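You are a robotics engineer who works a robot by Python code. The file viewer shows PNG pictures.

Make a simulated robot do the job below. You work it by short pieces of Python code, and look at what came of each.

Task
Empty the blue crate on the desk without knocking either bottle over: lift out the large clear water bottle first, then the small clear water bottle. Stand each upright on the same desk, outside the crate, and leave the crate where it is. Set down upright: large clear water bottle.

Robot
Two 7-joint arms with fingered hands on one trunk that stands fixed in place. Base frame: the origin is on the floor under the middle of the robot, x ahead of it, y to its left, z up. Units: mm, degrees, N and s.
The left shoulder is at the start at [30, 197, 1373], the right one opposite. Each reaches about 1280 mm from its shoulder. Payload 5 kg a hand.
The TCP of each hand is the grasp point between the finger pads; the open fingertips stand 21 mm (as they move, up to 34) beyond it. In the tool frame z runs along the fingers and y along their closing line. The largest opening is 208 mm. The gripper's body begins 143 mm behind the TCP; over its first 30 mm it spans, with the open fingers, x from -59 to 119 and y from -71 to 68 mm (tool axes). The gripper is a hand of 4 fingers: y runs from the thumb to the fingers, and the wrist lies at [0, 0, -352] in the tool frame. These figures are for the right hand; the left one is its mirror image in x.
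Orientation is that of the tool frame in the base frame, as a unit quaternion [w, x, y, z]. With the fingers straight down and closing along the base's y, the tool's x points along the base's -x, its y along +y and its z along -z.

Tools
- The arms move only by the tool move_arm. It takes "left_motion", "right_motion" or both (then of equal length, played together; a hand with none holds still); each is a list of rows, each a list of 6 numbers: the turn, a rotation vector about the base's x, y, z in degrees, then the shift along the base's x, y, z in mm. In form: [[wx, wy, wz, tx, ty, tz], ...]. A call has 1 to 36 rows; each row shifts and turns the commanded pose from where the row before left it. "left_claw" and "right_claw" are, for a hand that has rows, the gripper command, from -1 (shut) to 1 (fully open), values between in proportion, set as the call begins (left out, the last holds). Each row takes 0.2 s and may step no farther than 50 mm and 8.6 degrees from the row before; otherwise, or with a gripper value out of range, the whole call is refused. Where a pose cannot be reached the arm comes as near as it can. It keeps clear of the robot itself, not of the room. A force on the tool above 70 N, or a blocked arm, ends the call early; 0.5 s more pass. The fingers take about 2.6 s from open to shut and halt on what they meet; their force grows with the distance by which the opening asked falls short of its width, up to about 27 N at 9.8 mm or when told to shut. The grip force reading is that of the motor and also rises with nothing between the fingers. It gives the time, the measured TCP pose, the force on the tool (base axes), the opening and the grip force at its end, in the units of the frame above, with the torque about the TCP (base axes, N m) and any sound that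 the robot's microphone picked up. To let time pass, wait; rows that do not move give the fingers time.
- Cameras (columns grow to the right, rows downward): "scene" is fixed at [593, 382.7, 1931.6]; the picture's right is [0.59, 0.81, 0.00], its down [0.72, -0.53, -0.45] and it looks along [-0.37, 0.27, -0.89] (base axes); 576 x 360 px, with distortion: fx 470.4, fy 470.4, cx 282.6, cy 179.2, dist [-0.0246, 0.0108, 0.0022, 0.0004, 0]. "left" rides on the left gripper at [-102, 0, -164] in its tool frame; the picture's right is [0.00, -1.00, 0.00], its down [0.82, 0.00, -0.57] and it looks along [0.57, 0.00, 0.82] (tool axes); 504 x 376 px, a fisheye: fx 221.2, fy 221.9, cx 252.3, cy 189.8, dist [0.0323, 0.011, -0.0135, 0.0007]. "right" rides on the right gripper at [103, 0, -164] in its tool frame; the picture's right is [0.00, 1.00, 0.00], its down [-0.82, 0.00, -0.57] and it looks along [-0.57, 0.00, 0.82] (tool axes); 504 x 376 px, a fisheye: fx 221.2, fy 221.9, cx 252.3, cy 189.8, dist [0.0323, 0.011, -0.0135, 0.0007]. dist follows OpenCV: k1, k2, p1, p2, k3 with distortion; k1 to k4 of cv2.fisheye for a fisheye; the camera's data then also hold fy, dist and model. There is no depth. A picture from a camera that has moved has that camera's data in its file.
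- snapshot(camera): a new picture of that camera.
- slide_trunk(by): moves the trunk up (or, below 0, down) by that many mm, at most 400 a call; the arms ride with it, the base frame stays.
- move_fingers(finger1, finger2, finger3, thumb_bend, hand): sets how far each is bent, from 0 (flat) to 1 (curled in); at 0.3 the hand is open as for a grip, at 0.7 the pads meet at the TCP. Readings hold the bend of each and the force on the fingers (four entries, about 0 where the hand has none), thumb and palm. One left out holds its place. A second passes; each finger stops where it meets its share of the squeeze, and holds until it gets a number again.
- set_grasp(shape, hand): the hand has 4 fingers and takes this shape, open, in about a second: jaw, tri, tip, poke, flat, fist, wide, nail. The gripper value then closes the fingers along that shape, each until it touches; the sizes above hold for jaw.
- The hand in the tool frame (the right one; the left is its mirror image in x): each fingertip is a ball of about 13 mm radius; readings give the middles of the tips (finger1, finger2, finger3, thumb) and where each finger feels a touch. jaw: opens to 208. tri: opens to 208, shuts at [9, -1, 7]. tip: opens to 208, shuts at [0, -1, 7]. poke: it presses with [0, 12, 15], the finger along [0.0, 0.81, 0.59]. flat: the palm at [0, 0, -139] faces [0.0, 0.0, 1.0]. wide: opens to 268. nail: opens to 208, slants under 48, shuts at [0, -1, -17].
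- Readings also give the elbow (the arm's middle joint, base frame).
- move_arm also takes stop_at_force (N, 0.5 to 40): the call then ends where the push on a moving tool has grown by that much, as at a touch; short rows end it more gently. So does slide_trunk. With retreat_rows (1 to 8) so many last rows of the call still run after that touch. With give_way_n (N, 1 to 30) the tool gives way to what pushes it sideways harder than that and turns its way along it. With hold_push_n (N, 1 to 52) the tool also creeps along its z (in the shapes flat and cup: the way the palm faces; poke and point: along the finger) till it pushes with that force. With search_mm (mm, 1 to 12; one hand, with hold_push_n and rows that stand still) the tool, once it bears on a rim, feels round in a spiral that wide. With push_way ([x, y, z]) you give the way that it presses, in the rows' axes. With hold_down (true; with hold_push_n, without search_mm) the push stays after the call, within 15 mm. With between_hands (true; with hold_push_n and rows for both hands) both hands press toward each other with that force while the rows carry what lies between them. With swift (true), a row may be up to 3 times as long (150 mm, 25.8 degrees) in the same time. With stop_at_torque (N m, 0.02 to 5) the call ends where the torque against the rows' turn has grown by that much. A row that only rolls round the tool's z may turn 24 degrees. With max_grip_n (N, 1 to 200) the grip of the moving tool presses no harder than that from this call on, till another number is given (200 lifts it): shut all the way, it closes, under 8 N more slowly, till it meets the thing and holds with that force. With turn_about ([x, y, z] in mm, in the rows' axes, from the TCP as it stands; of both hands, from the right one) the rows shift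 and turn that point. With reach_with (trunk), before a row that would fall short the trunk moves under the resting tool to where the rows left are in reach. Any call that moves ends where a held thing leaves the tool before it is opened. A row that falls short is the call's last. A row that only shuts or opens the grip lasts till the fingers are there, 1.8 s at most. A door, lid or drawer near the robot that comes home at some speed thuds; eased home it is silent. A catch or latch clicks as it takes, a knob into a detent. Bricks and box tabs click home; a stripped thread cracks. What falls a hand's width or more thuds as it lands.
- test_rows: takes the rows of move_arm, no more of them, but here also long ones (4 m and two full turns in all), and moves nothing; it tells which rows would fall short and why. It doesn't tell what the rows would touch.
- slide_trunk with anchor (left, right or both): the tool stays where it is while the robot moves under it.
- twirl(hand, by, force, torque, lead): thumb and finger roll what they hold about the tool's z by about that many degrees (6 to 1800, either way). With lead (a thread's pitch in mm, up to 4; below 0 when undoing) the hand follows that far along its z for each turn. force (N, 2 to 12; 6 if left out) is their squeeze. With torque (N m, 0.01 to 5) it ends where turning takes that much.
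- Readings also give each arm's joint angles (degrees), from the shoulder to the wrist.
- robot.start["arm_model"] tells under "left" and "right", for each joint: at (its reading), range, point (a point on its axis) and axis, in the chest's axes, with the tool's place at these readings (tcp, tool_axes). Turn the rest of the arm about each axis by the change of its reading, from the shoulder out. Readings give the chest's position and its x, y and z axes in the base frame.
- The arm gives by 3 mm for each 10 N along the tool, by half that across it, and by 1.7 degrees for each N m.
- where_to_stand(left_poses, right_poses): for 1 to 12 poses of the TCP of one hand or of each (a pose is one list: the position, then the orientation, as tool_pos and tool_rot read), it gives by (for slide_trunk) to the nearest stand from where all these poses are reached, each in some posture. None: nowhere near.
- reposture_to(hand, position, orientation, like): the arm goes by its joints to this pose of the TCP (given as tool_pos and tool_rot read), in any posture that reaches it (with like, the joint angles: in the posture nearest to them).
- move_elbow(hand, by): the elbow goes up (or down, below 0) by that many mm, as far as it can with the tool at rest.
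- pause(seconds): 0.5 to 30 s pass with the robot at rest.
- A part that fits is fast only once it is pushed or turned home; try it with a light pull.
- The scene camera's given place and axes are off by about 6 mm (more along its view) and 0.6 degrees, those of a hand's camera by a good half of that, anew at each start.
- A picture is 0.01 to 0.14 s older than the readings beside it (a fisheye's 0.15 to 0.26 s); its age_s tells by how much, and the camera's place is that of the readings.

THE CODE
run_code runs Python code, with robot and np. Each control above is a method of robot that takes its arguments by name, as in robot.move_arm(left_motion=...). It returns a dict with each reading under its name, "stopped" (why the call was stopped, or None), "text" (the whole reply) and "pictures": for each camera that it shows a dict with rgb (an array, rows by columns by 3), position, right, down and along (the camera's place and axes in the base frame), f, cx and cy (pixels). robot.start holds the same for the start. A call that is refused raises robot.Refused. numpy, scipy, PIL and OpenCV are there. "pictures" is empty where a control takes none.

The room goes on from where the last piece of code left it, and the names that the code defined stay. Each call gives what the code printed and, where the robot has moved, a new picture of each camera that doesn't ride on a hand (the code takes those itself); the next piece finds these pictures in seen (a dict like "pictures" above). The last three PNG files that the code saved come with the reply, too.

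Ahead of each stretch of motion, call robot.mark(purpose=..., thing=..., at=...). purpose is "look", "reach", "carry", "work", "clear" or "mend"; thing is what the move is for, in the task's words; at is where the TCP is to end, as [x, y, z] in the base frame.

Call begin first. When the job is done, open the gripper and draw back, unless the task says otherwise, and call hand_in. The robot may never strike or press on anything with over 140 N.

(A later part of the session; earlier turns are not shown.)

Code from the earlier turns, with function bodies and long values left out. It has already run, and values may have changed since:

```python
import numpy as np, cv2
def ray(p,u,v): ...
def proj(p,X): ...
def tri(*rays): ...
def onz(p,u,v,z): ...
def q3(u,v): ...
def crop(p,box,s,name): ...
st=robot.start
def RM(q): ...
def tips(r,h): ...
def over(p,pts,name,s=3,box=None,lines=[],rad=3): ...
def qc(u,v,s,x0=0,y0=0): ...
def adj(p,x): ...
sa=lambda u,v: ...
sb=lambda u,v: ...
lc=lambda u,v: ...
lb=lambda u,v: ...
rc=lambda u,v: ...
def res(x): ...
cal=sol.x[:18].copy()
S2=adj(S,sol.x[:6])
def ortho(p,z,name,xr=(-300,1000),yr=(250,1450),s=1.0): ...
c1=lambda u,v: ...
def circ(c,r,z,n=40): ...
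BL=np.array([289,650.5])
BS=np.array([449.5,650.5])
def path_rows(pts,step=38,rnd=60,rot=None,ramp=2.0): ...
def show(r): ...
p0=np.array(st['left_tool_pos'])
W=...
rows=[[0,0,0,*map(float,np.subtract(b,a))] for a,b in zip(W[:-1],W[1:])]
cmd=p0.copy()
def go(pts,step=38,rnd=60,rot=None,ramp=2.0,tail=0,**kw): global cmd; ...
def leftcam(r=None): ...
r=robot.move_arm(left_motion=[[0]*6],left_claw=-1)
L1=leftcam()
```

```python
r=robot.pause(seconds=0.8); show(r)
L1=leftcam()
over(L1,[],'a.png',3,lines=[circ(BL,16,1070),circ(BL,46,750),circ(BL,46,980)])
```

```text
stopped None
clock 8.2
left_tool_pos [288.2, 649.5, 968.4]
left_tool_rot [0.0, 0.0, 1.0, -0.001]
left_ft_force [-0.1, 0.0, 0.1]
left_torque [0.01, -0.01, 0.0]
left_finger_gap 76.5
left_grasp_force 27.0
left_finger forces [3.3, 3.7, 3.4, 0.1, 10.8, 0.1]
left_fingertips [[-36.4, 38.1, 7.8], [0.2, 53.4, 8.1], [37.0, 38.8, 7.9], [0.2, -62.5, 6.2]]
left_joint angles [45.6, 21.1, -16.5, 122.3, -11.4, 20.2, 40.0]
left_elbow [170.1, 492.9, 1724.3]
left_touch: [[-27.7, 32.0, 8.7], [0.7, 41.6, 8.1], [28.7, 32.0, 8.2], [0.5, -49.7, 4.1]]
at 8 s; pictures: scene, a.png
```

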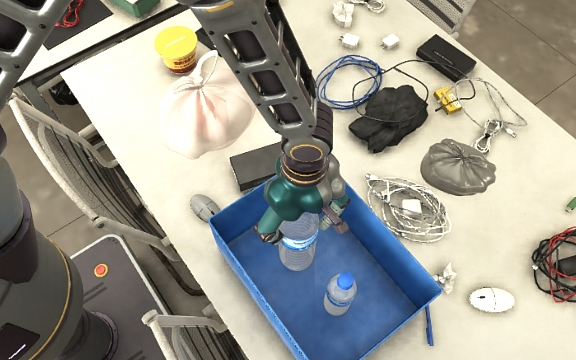

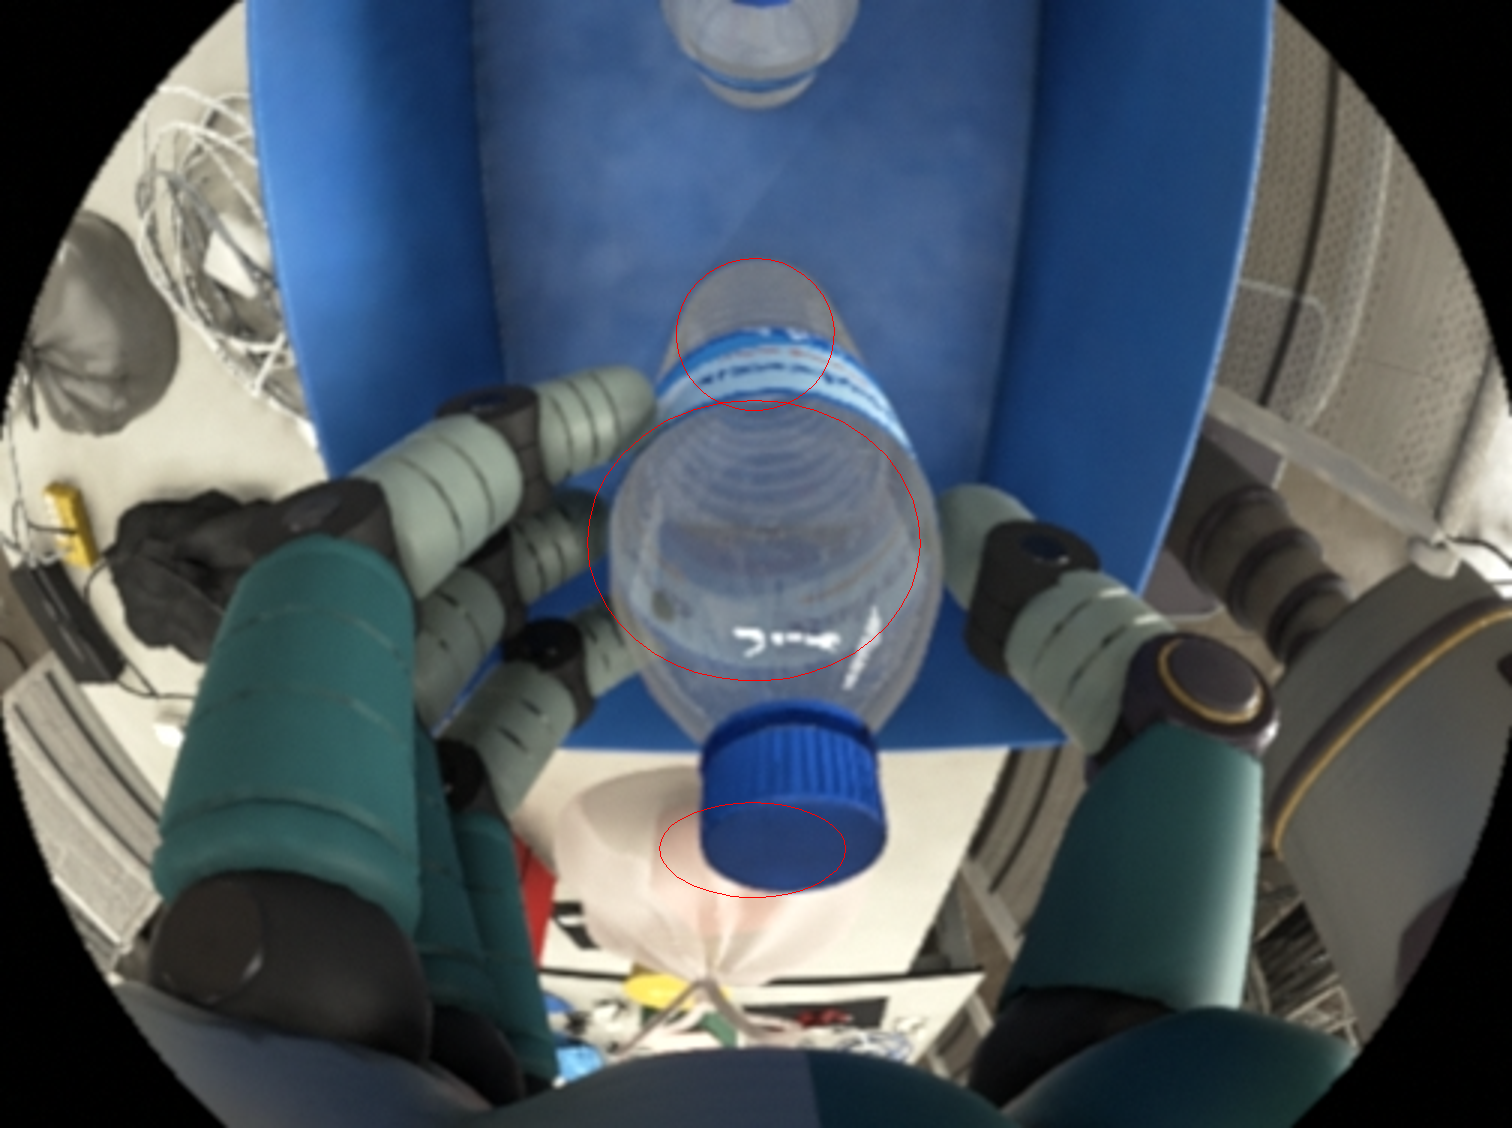

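```python
robot.mark(purpose="carry",thing="large clear water bottle",at=[30,922,962])
r=go([(290,651,1212)],step=32,ramp=3)
L1=leftcam()
d=np.array(r['left_tool_pos'])-np.array([288.2,649.5,968.4])
B2=BL+d[:2]
over(L1,[],'a.png',3,lines=[circ(B2,16,1070+d[2]),circ(B2,46,750+d[2]),circ(B2,46,980+d[2]),circ((30,922),46,735)])
```

```text
11 rows
stopped None
clock 10.7
left_tool_pos [290.2, 650.2, 1215.4]
left_tool_rot [0.0, 0.0, 1.0, 0.0]
left_ft_force [-0.3, -0.3, -0.1]
left_torque [0.01, 0.0, 0.01]
left_finger_gap 69.6
left_grasp_force 27.2
left_finger forces [7.2, 7.0, 7.5, 0.0, 22.0, 0.0]
left_fingertips [[-37.1, 35.7, 7.1], [-0.1, 48.7, 8.1], [36.8, 34.2, 7.6], [-0.7, -57.8, 5.7]]
left_joint angles [36.5, -3.4, -17.0, 117.1, -16.5, 50.8, 45.2]
left_elbow [31.4, 375.7, 1816.3]
left_touch: [[-29.3, 27.3, 8.2], [0.9, 38.3, 7.1], [28.1, 27.9, 8.0], [0.1, -46.0, 4.9]]
at 11 s; pictures: scene, a.png
```

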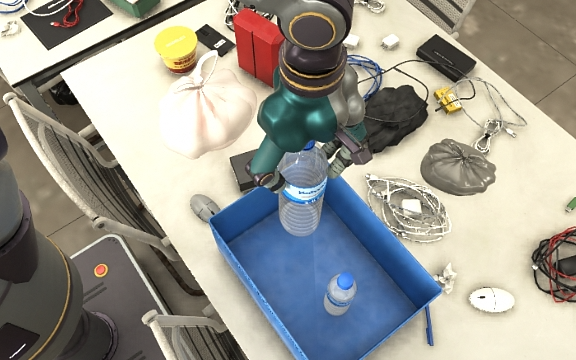

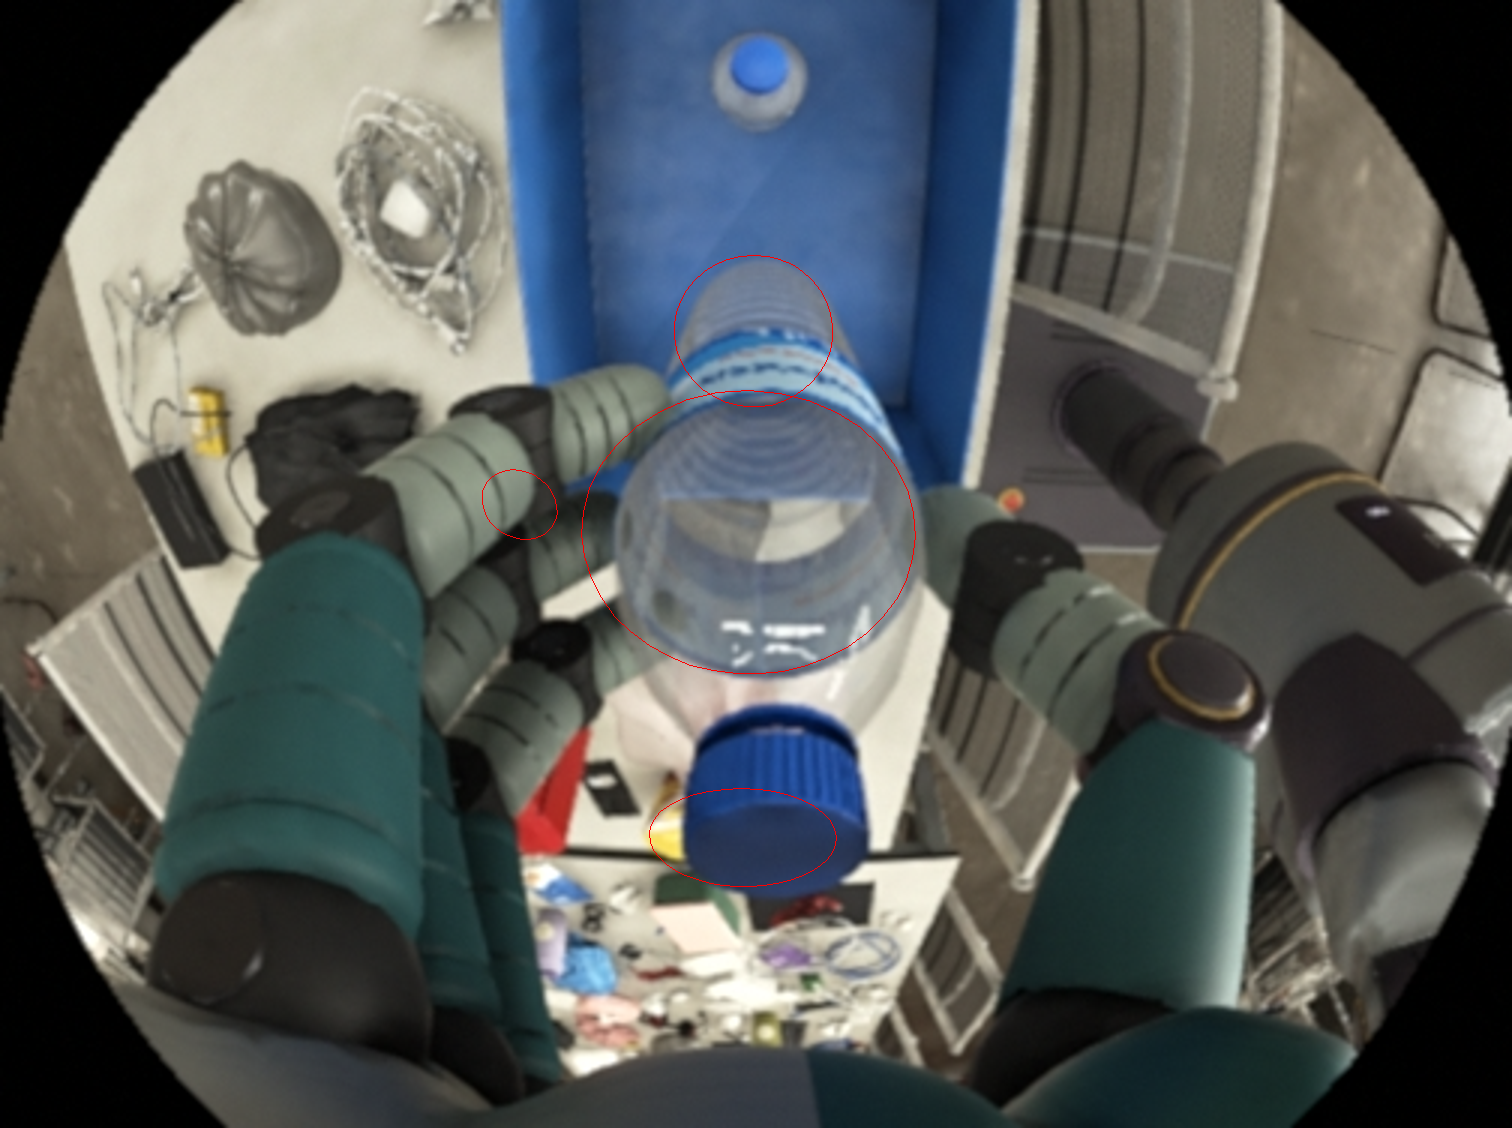

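```python
Sx=adj(robot.snapshot(camera='scene')['pictures']['scene'],cal[:6])
B2=np.array([290.2,650.2-3.5])
over(Sx,[],'a.png',8,(240,110,380,260),lines=[circ(B2,46,750+d[2]),circ(B2,46,980+d[2])])
crop(L1,(150,60,360,320),5,'b.png')
c=qc(760,65,3)
print(tri(ray(L1,*c),ray(S2,*c1(768,792))))
print(r['text'])
```

```text
(array([448.2, 649.4, 962.5]), [1.6, 1.6])
clock: 10.7
left_tool_pos: [290.2, 650.2, 1215.4]
left_tool_rot: [0.0, 0.0, 1.0, 0.0]
left_ft_force: [-0.3, -0.3, -0.1]
left_torque: [0.01, 0.0, 0.01]
left_finger_gap: 69.6
left_grasp_force: 27.2
left_shape: jaw
left_bend: [0.62, 0.56, 0.62, 0.53]
left_finger forces: [7.2, 7.0, 7.5, 0.0, 22.0, 0.0]
left_fingertips: [[-37.1, 35.7, 7.1], [-0.1, 48.7, 8.1], [36.8, 34.2, 7.6], [-0.7, -57.8, 5.7]]
left_touch: [[-29.3, 27.3, 8.2], [0.9, 38.3, 7.1], [28.1, 27.9, 8.0], [0.1, -46.0, 4.9]]
left_joint angles: [36.5, -3.4, -17.0, 117.1, -16.5, 50.8, 45.2]
left_elbow: [31.4, 375.7, 1816.3]
right_tool_pos: [646.2, 87.6, 1044.4]
right_tool_rot: [-0.001, 0.001, 1.0, -0.001]
right_ft_force: [0.3, 0.6, -0.2]
right_torque: [-0.01, 0.0, 0.01]
right_finger_gap: 207.9
right_grasp_force: 0.0
right_shape: jaw
right_bend: [0.3, 0.3, 0.3, 0.3]
right_finger forces: [0.1, 0.0, 0.1, 0.0, 0.0, 0.0]
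right_fingertips: [[36.8, 116.6, 9.0], [0.5, 115.6, 9.3], [-37.2, 116.0, 9.1], [0.2, -118.8, 5.0]]
right_joint angles: [-20.9, 50.1, 4.5, 96.7, -30.9, 46.2, -41.8]
right_elbow: [396.8, -155.0, 1678.0]
left joints allow a turn about the tool's z of: [210.0, -120.0]
trunk travel left (down, up): [-225.0, 265.0]
chest position: [3.9, 2.4, 1370.8]
chest axes: [[1.0, 0.0, -0.0029], [0.0, 1.0, -0.0022], [0.0029, 0.0022, 1.0]]
at 11 s; pictures: a.png, b.png
```

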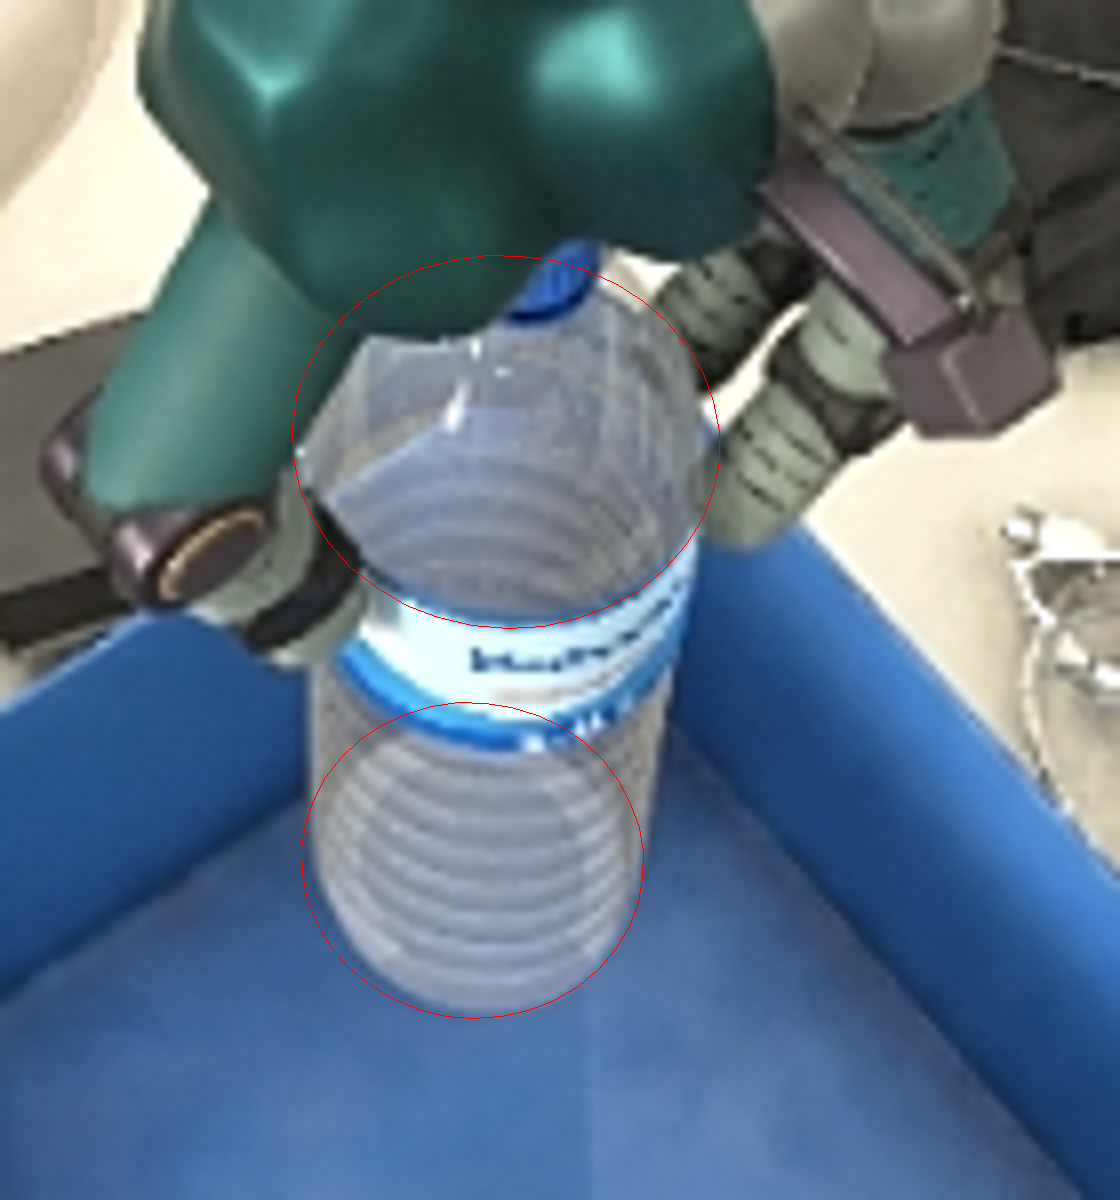

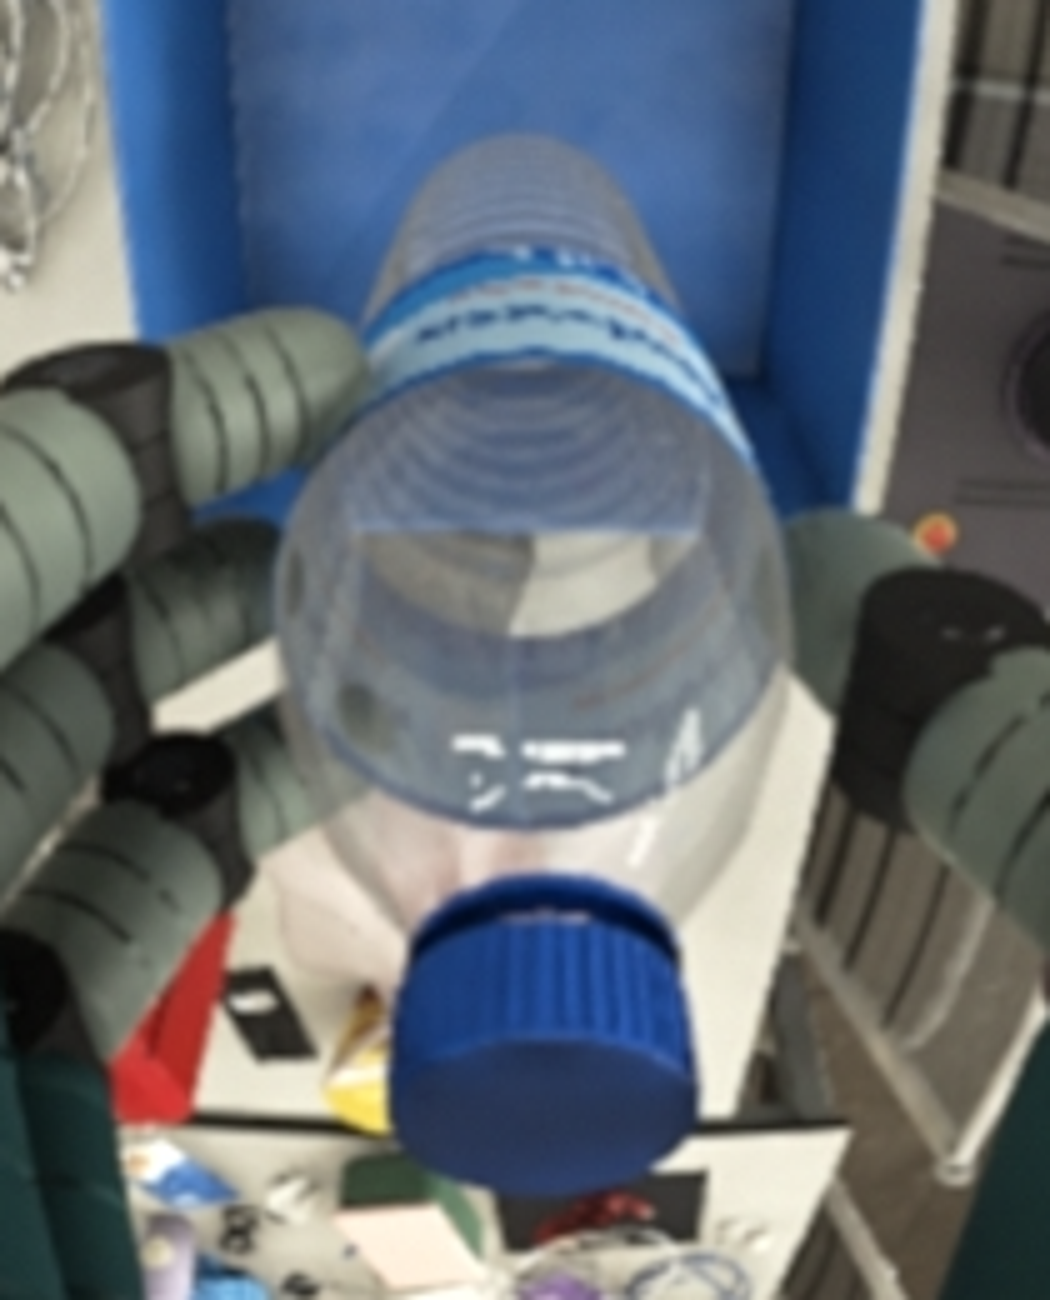

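```python
r=go([(32,926,1212),(32,926,985)],step=36,rnd=80,ramp=3,left_claw=-1,max_grip_n=8)
L1=leftcam()
d=np.array(r['left_tool_pos'])-np.array([288.2,649.5,968.4])
B2=np.array(r['left_tool_pos'][:2])+[0,-3.5]
over(L1,[],'a.png',3,lines=[circ(B2,16,1070+d[2]),circ(B2,46,750+d[2]),circ(B2,46,980+d[2])])
Sx=adj(robot.snapshot(camera='scene')['pictures']['scene'],cal[:6])
over(Sx,[],'b.png',7,(220,20,400,200),lines=[circ(B2,46,750+d[2]),circ(B2,46,980+d[2])])
```

```text
19 rows
stopped None
clock 15.0
left_tool_pos [31.8, 924.7, 988.0]
left_tool_rot [0.0, 0.0, 1.0, -0.002]
left_ft_force [-0.2, -0.2, -0.1]
left_torque [0.02, 0.02, -0.02]
left_finger_gap 71.9
left_grasp_force 8.6
left_finger forces [3.8, 2.3, 3.8, 0.0, 6.8, 0.1]
left_fingertips [[-36.9, 35.3, 7.9], [0.2, 49.8, 7.9], [36.8, 35.3, 8.0], [-0.4, -59.2, 4.6]]
left_joint angles [72.5, 32.6, -25.6, 87.4, 20.7, 43.9, -14.8]
left_elbow [102.5, 593.1, 1635.5]
left_touch: [[-28.9, 28.8, 8.7], [0.2, 39.4, 8.0], [28.6, 28.8, 8.1], [-0.2, -47.9, 5.9]]
at 15 s; pictures: scene, a.png, b.png
```

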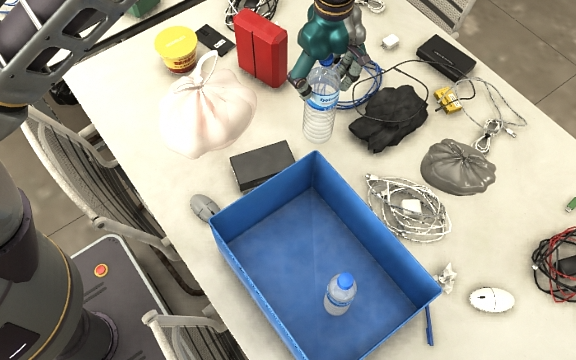

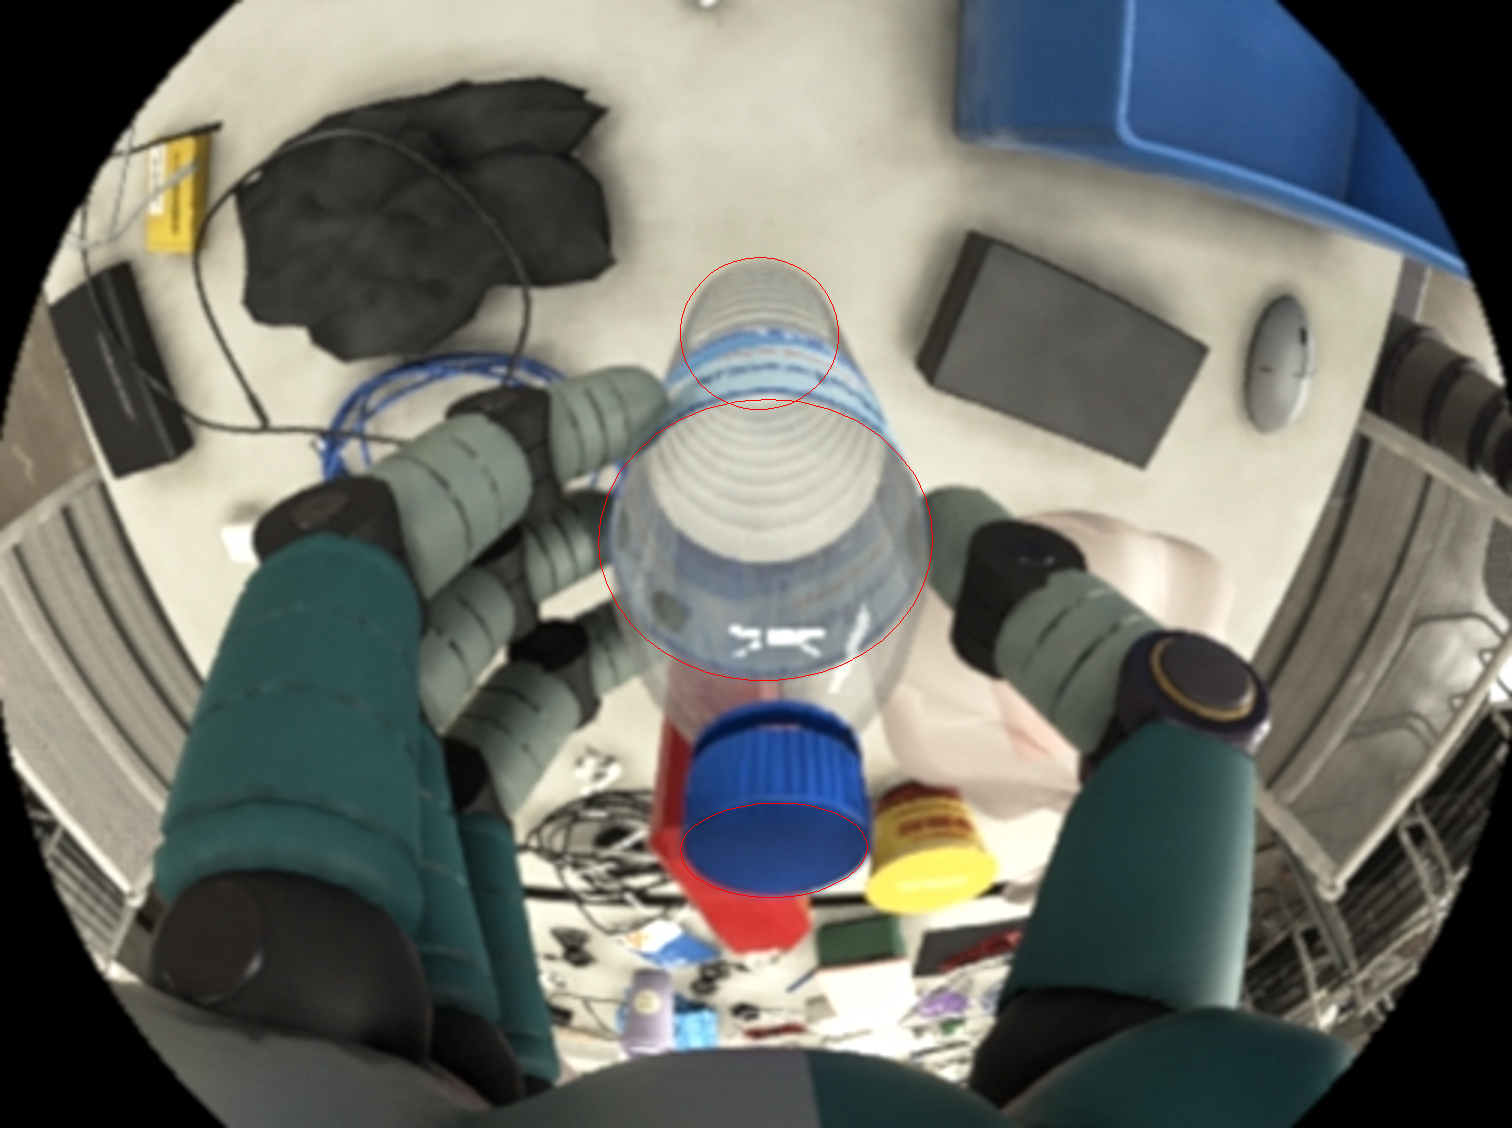

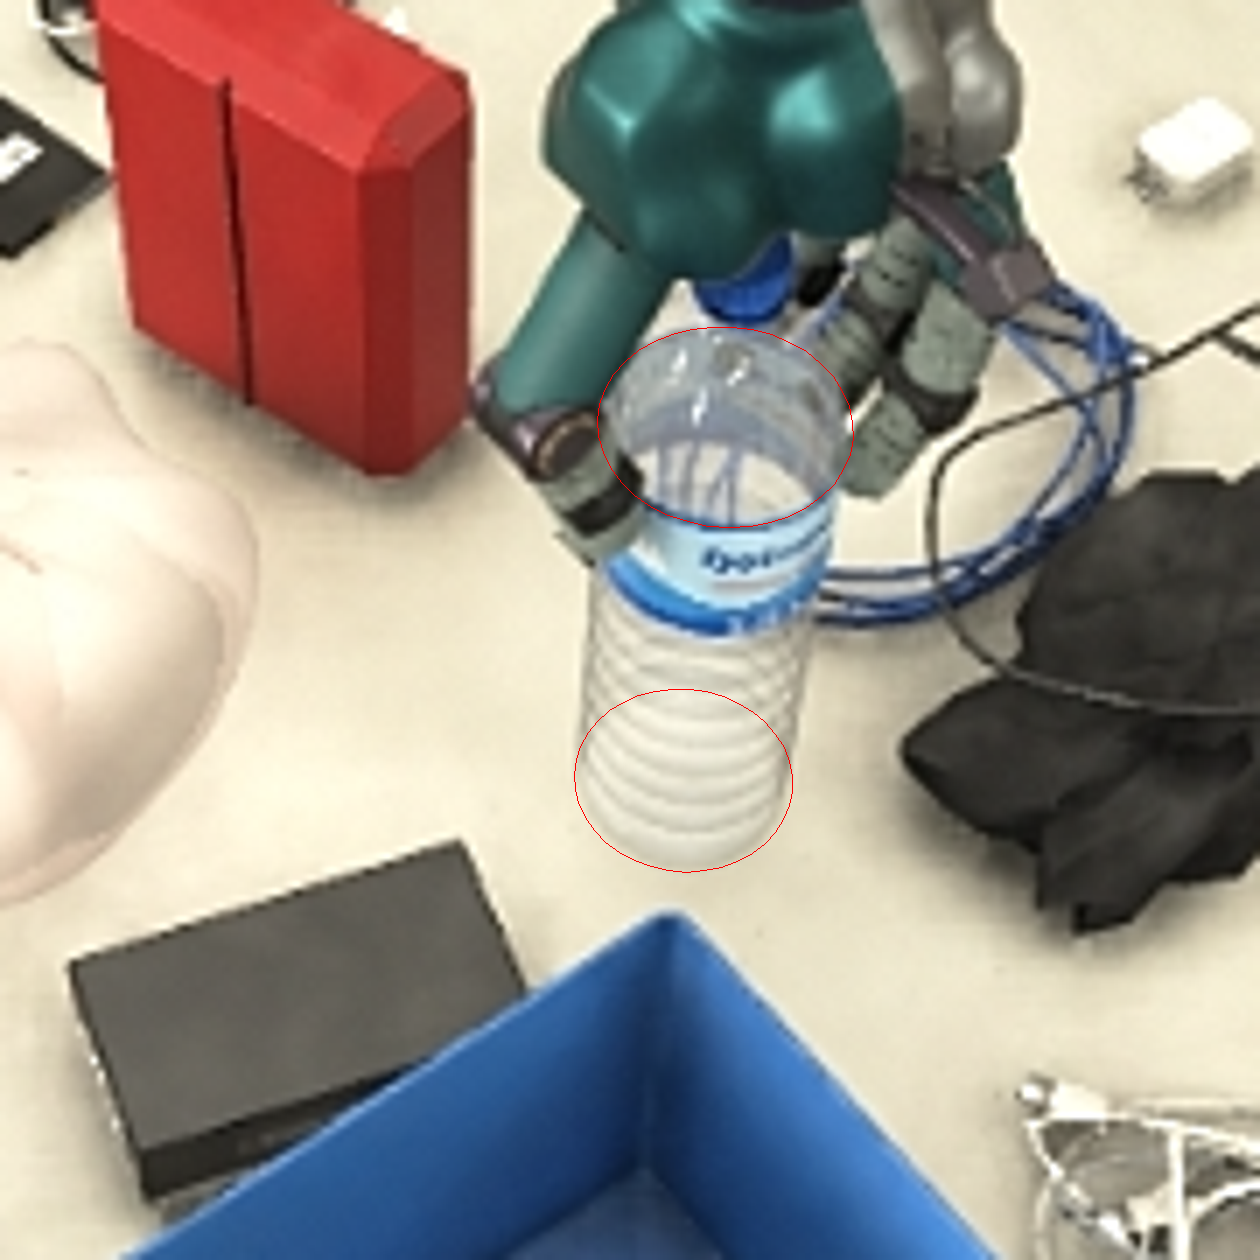

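```python
rows=[[0,0,0,0,0,-5]]*3+[[0,0,0,0,0,-2.5]]*8
r=robot.move_arm(left_motion=rows,stop_at_force=2.0); show(r)
cmd=np.array(r['left_tool_pos'])
```

```text
stopped stopped in row 9 (left hand): the force on the tool changed by as much as was asked; the commanded pose now lies on the row's line, as far along as the tool got
clock 17.3
left_tool_pos [32.6, 925.1, 962.1]
left_tool_rot [0.0, 0.0, 1.0, -0.002]
left_ft_force [-1.4, 0.5, 0.4]
left_torque [-0.04, 0.03, 0.02]
left_finger_gap 72.0
left_grasp_force 7.9
left_finger forces [3.9, 2.4, 3.9, 0.0, 7.0, 0.1]
left_fingertips [[-36.8, 35.4, 8.0], [0.6, 49.1, 8.9], [36.8, 35.3, 8.0], [-0.4, -59.2, 4.6]]
left_joint angles [73.2, 34.8, -24.8, 86.9, 21.7, 42.2, -15.3]
left_elbow [99.2, 605.0, 1618.9]
left_touch: [[-29.4, 29.7, 7.6], [0.0, 39.3, 8.3], [29.5, 29.1, 8.2], [0.2, -47.3, 5.0]]
at 17 s; pictures: scene
```

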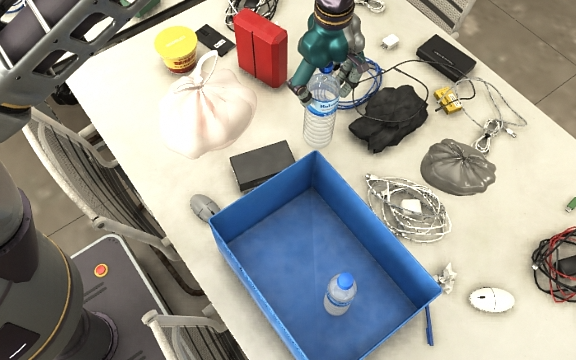

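```python
robot.mark(purpose="clear",thing="large clear water bottle",at=[32,925,1130])
r=robot.move_arm(left_motion=[[0]*6],left_claw=0.35); show(r)
L1=leftcam()
d=np.array([0,0,-6.3]); B2=np.array([32.6,921.6])
over(L1,[],'a.png',3,lines=[circ(B2,16,1070+d[2]),circ(B2,46,750+d[2]),circ(B2,46,980+d[2])])
```

```text
stopped None
clock 19.2
left_tool_pos [32.6, 925.2, 962.1]
left_tool_rot [0.0, 0.0, 1.0, -0.001]
left_ft_force [-0.2, 0.0, -0.8]
left_torque [0.0, -0.03, 0.02]
left_finger_gap 141.2
left_grasp_force 0.1
left_finger forces [0.0, 0.1, 0.1, 0.0, 0.1, 0.0]
left_fingertips [[-37.0, 82.0, 9.5], [-0.4, 82.9, 8.3], [36.5, 81.5, 8.6], [-0.7, -86.6, 6.1]]
left_joint angles [73.2, 34.8, -24.8, 87.0, 21.7, 42.2, -15.3]
left_elbow [99.2, 605.0, 1618.9]
at 19 s; pictures: scene, a.png
```

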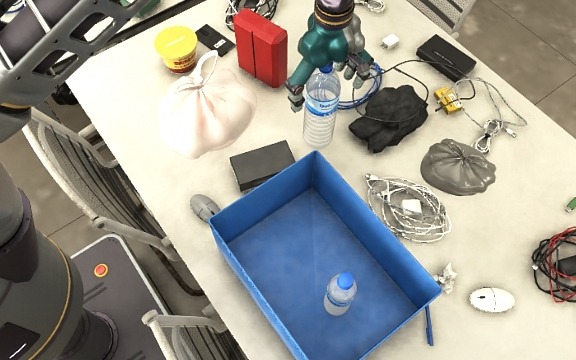

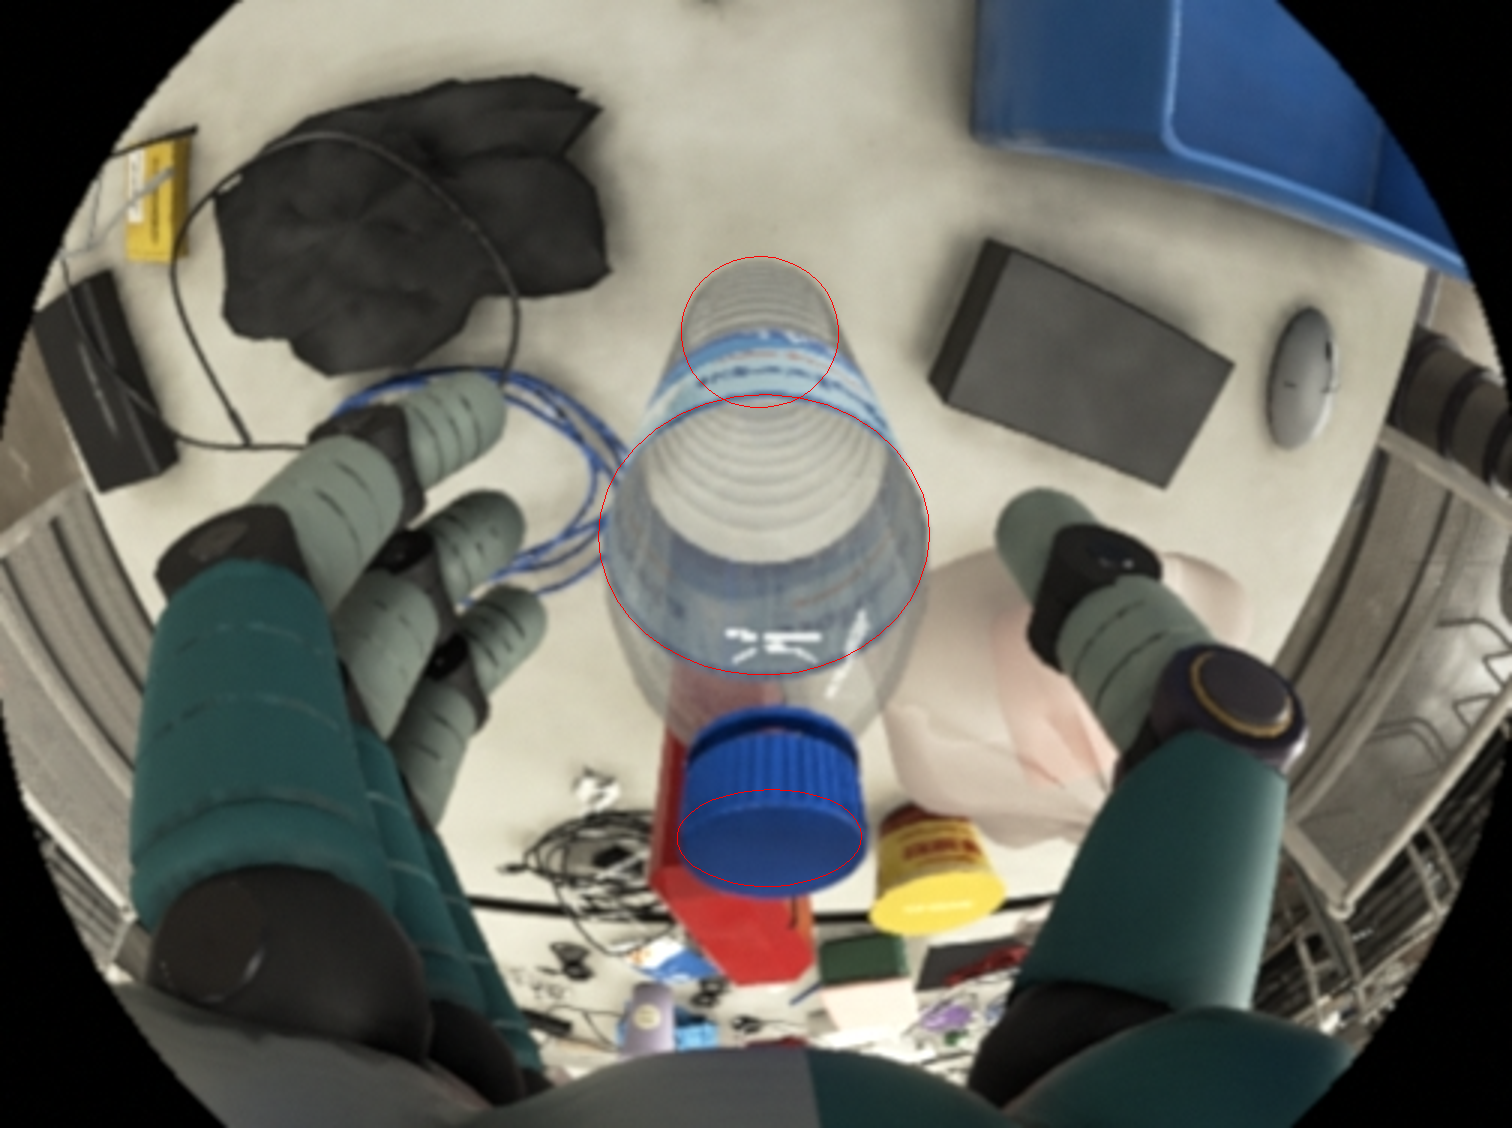

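```python
BS=np.array([449,650.])
robot.mark(purpose="clear",thing="large clear water bottle",at=[75,922,1118])
r=go([(32.6,924,1105),(75,922,1118)],step=36,rnd=50)
robot.mark(purpose="reach",thing="small clear water bottle",at=[449,652,878])
r=go([(449,652,1085),(449,652,975)],step=44,rnd=90,ramp=2.5)
L1=leftcam()
over(L1,[],'a.png',3,lines=[circ(BS,16,960),circ(BS,32,750),circ(BS,32,890)])
crop(L1,(190,70,320,220),8,'b.png')
```

```text
7 rows
stopped None
clock 21.2
left_tool_pos [77.1, 922.8, 1120.1]
left_tool_rot [-0.001, 0.0, 1.0, -0.001]
left_ft_force [-0.1, 0.1, 0.4]
left_torque [0.04, 0.01, 0.02]
left_finger_gap 141.0
left_grasp_force 0.1
left_finger forces [0.1, 0.0, 0.0, 0.0, 0.1, 0.0]
left_fingertips [[-37.0, 82.0, 9.5], [-0.4, 82.9, 8.3], [36.5, 81.5, 8.6], [0.2, -86.3, 6.0]]
left_joint angles [64.6, 22.8, -29.4, 86.2, 13.7, 53.9, -6.3]
left_elbow [105.1, 539.6, 1702.5]
15 rows
stopped None
clock 24.7
left_tool_pos [447.8, 651.2, 974.3]
left_tool_rot [-0.001, 0.0, 1.0, -0.001]
left_ft_force [-0.6, 0.5, 0.0]
left_torque [0.0, -0.03, 0.04]
left_finger_gap 141.0
left_grasp_force 0.0
left_finger forces [0.0, 0.1, 0.0, 0.0, 0.0, 0.0]
left_fingertips [[-37.0, 82.0, 9.5], [-0.4, 82.9, 8.3], [36.5, 81.5, 8.6], [0.2, -86.3, 6.0]]
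left_joint angles [25.5, 30.6, -27.0, 107.5, -0.1, 29.7, 42.7]
left_elbow [274.0, 462.3, 1698.4]
at 25 s; pictures: scene, a.png, b.png
```

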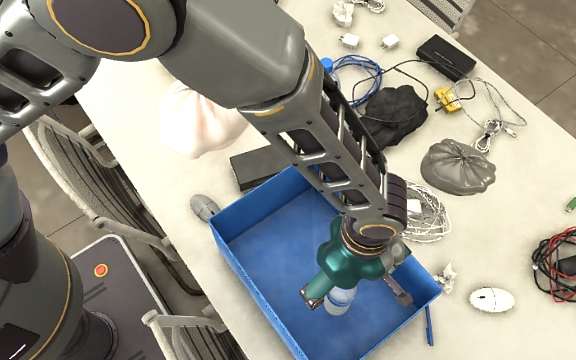

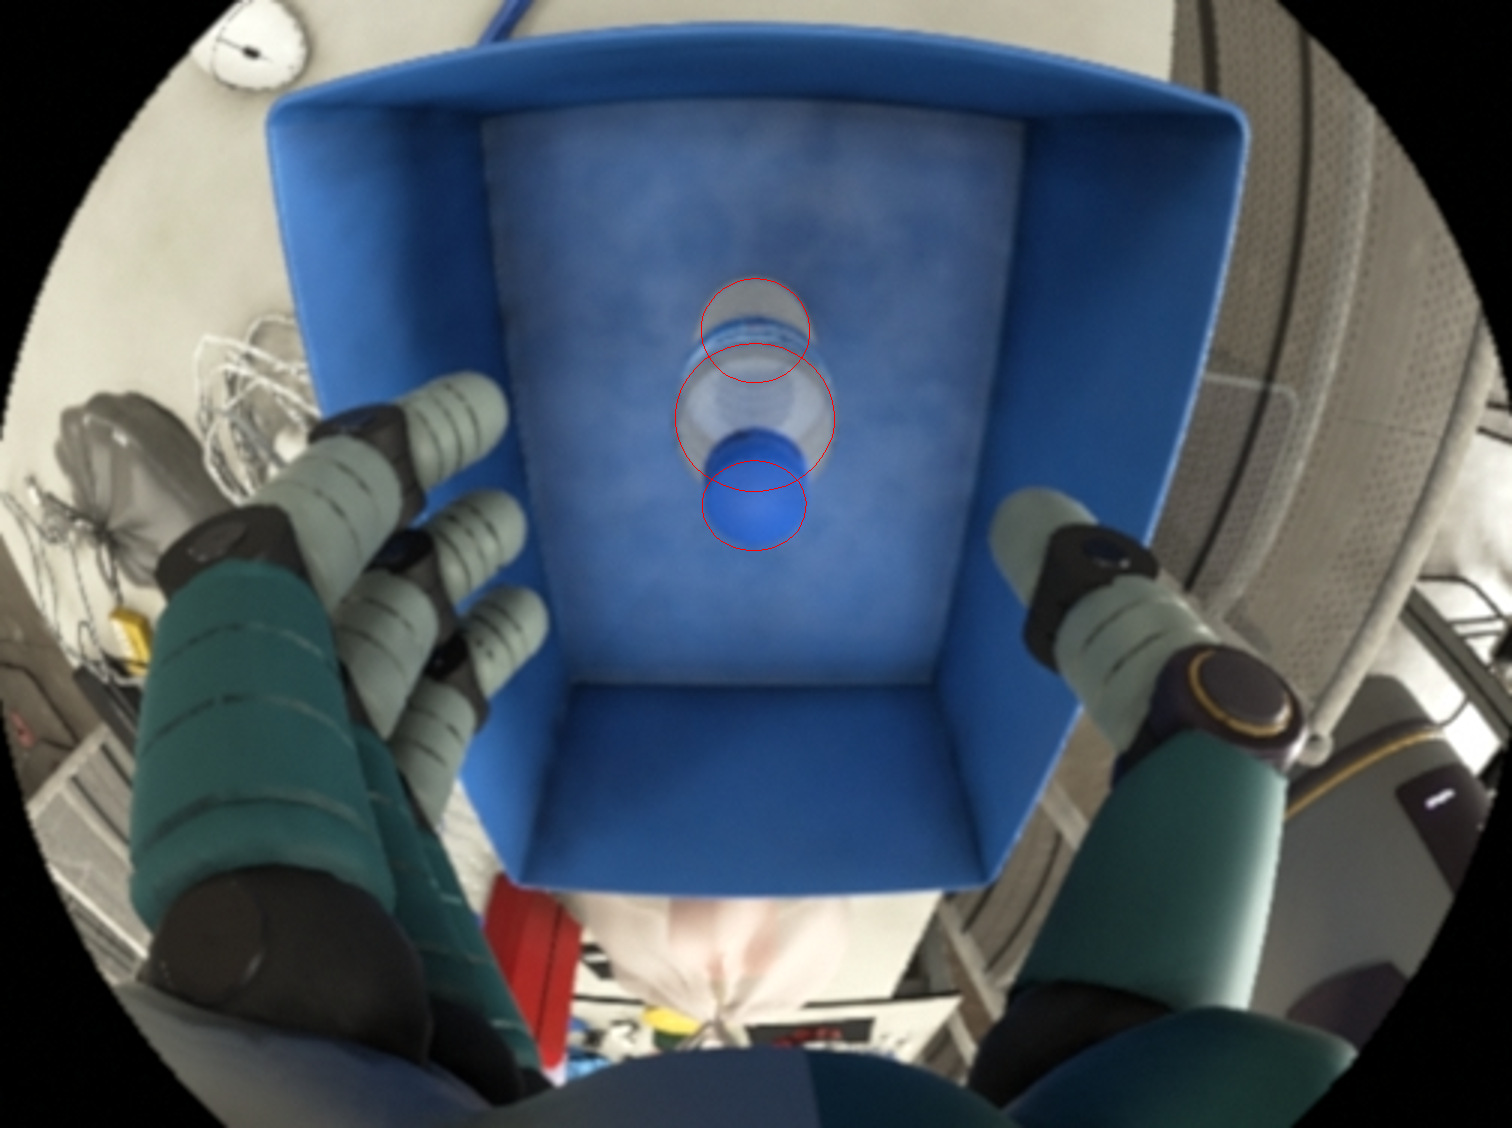

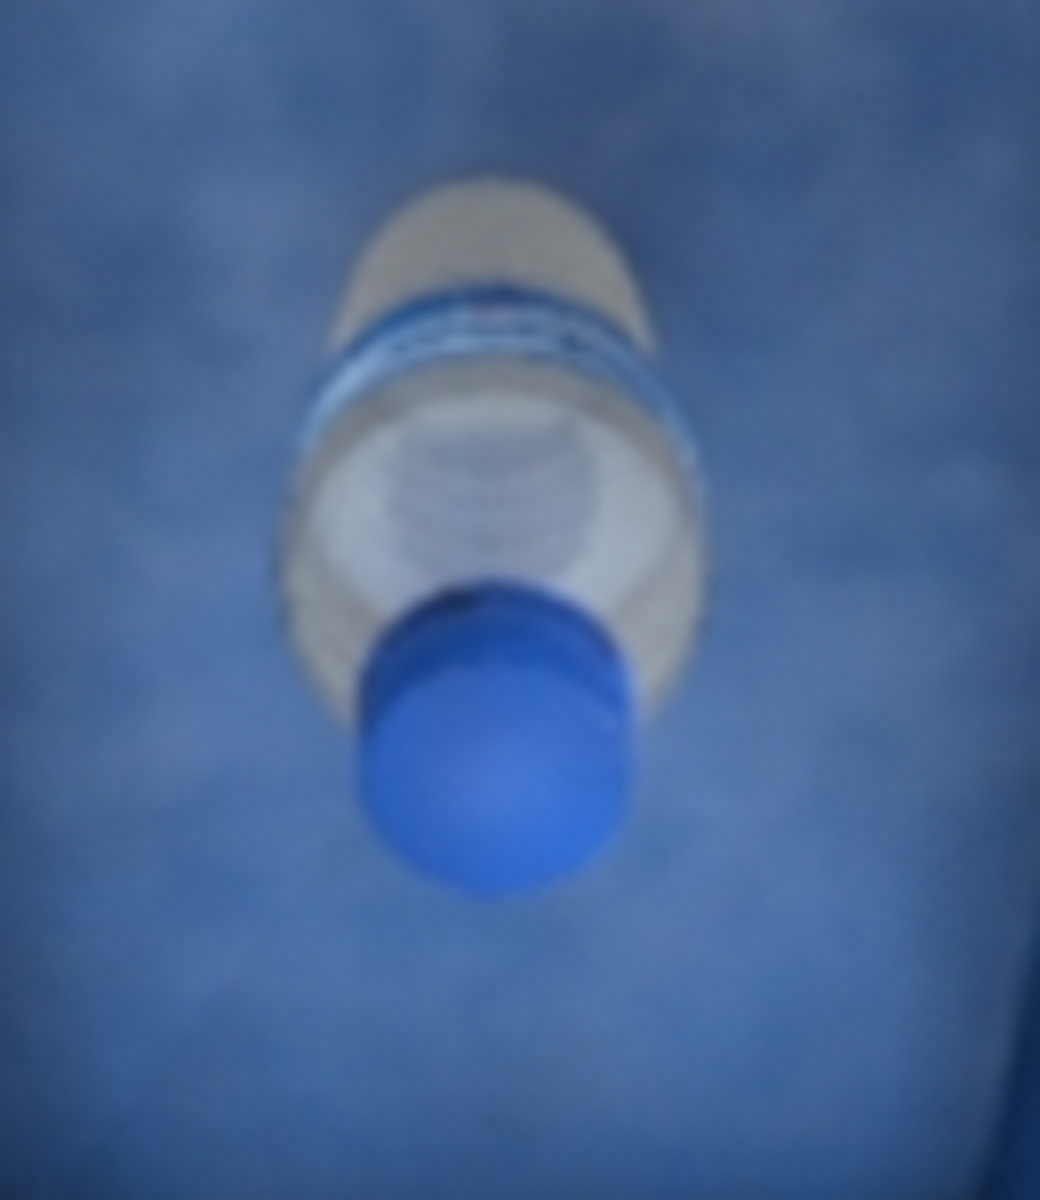

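```python
r=go([(450.5,653.5,877)],step=28,left_claw=-0.08,max_grip_n=12)
r=robot.move_arm(left_motion=[[0]*6]*2,left_claw=-1,max_grip_n=12); show(r)
L1=leftcam()
over(L1,[],'a.png',3,lines=[circ(BS,16,960),circ(BS,32,750),circ(BS,32,890)])
```

```text
6 rows
stopped None
clock 26.4
left_tool_pos [449.7, 653.0, 877.3]
left_tool_rot [-0.001, 0.0, 1.0, -0.001]
left_ft_force [0.3, -0.2, -0.1]
left_torque [-0.01, 0.0, -0.01]
left_finger_gap 95.6
left_grasp_force 0.1
left_finger forces [0.0, 0.0, 0.1, 0.0, 0.0, 0.0]
left_fingertips [[-36.4, 60.2, 9.5], [-0.6, 59.9, 7.8], [37.1, 60.0, 9.5], [0.5, -63.9, 5.7]]
left_joint angles [31.4, 40.3, -23.0, 104.6, 3.2, 22.3, 39.8]
left_elbow [312.6, 492.9, 1627.0]
stopped None
clock 28.7
left_tool_pos [449.9, 652.9, 877.3]
left_tool_rot [0.0, 0.0, 1.0, -0.001]
left_ft_force [0.7, -0.6, -0.8]
left_torque [-0.04, 0.01, -0.01]
left_finger_gap 48.4
left_grasp_force 0.0
left_finger forces [0.1, 0.1, 0.0, 0.0, 0.5, 0.0]
left_fingertips [[-36.8, 24.3, 8.6], [-0.5, 42.2, 9.0], [36.3, 24.6, 9.0], [0.6, -48.2, 6.4]]
left_joint angles [31.4, 40.3, -23.0, 104.7, 3.2, 22.3, 39.8]
left_elbow [312.6, 492.9, 1627.0]
left_touch: [-, -, -, [0.0, -34.3, 6.1]]
at 29 s; pictures: scene, a.png
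```

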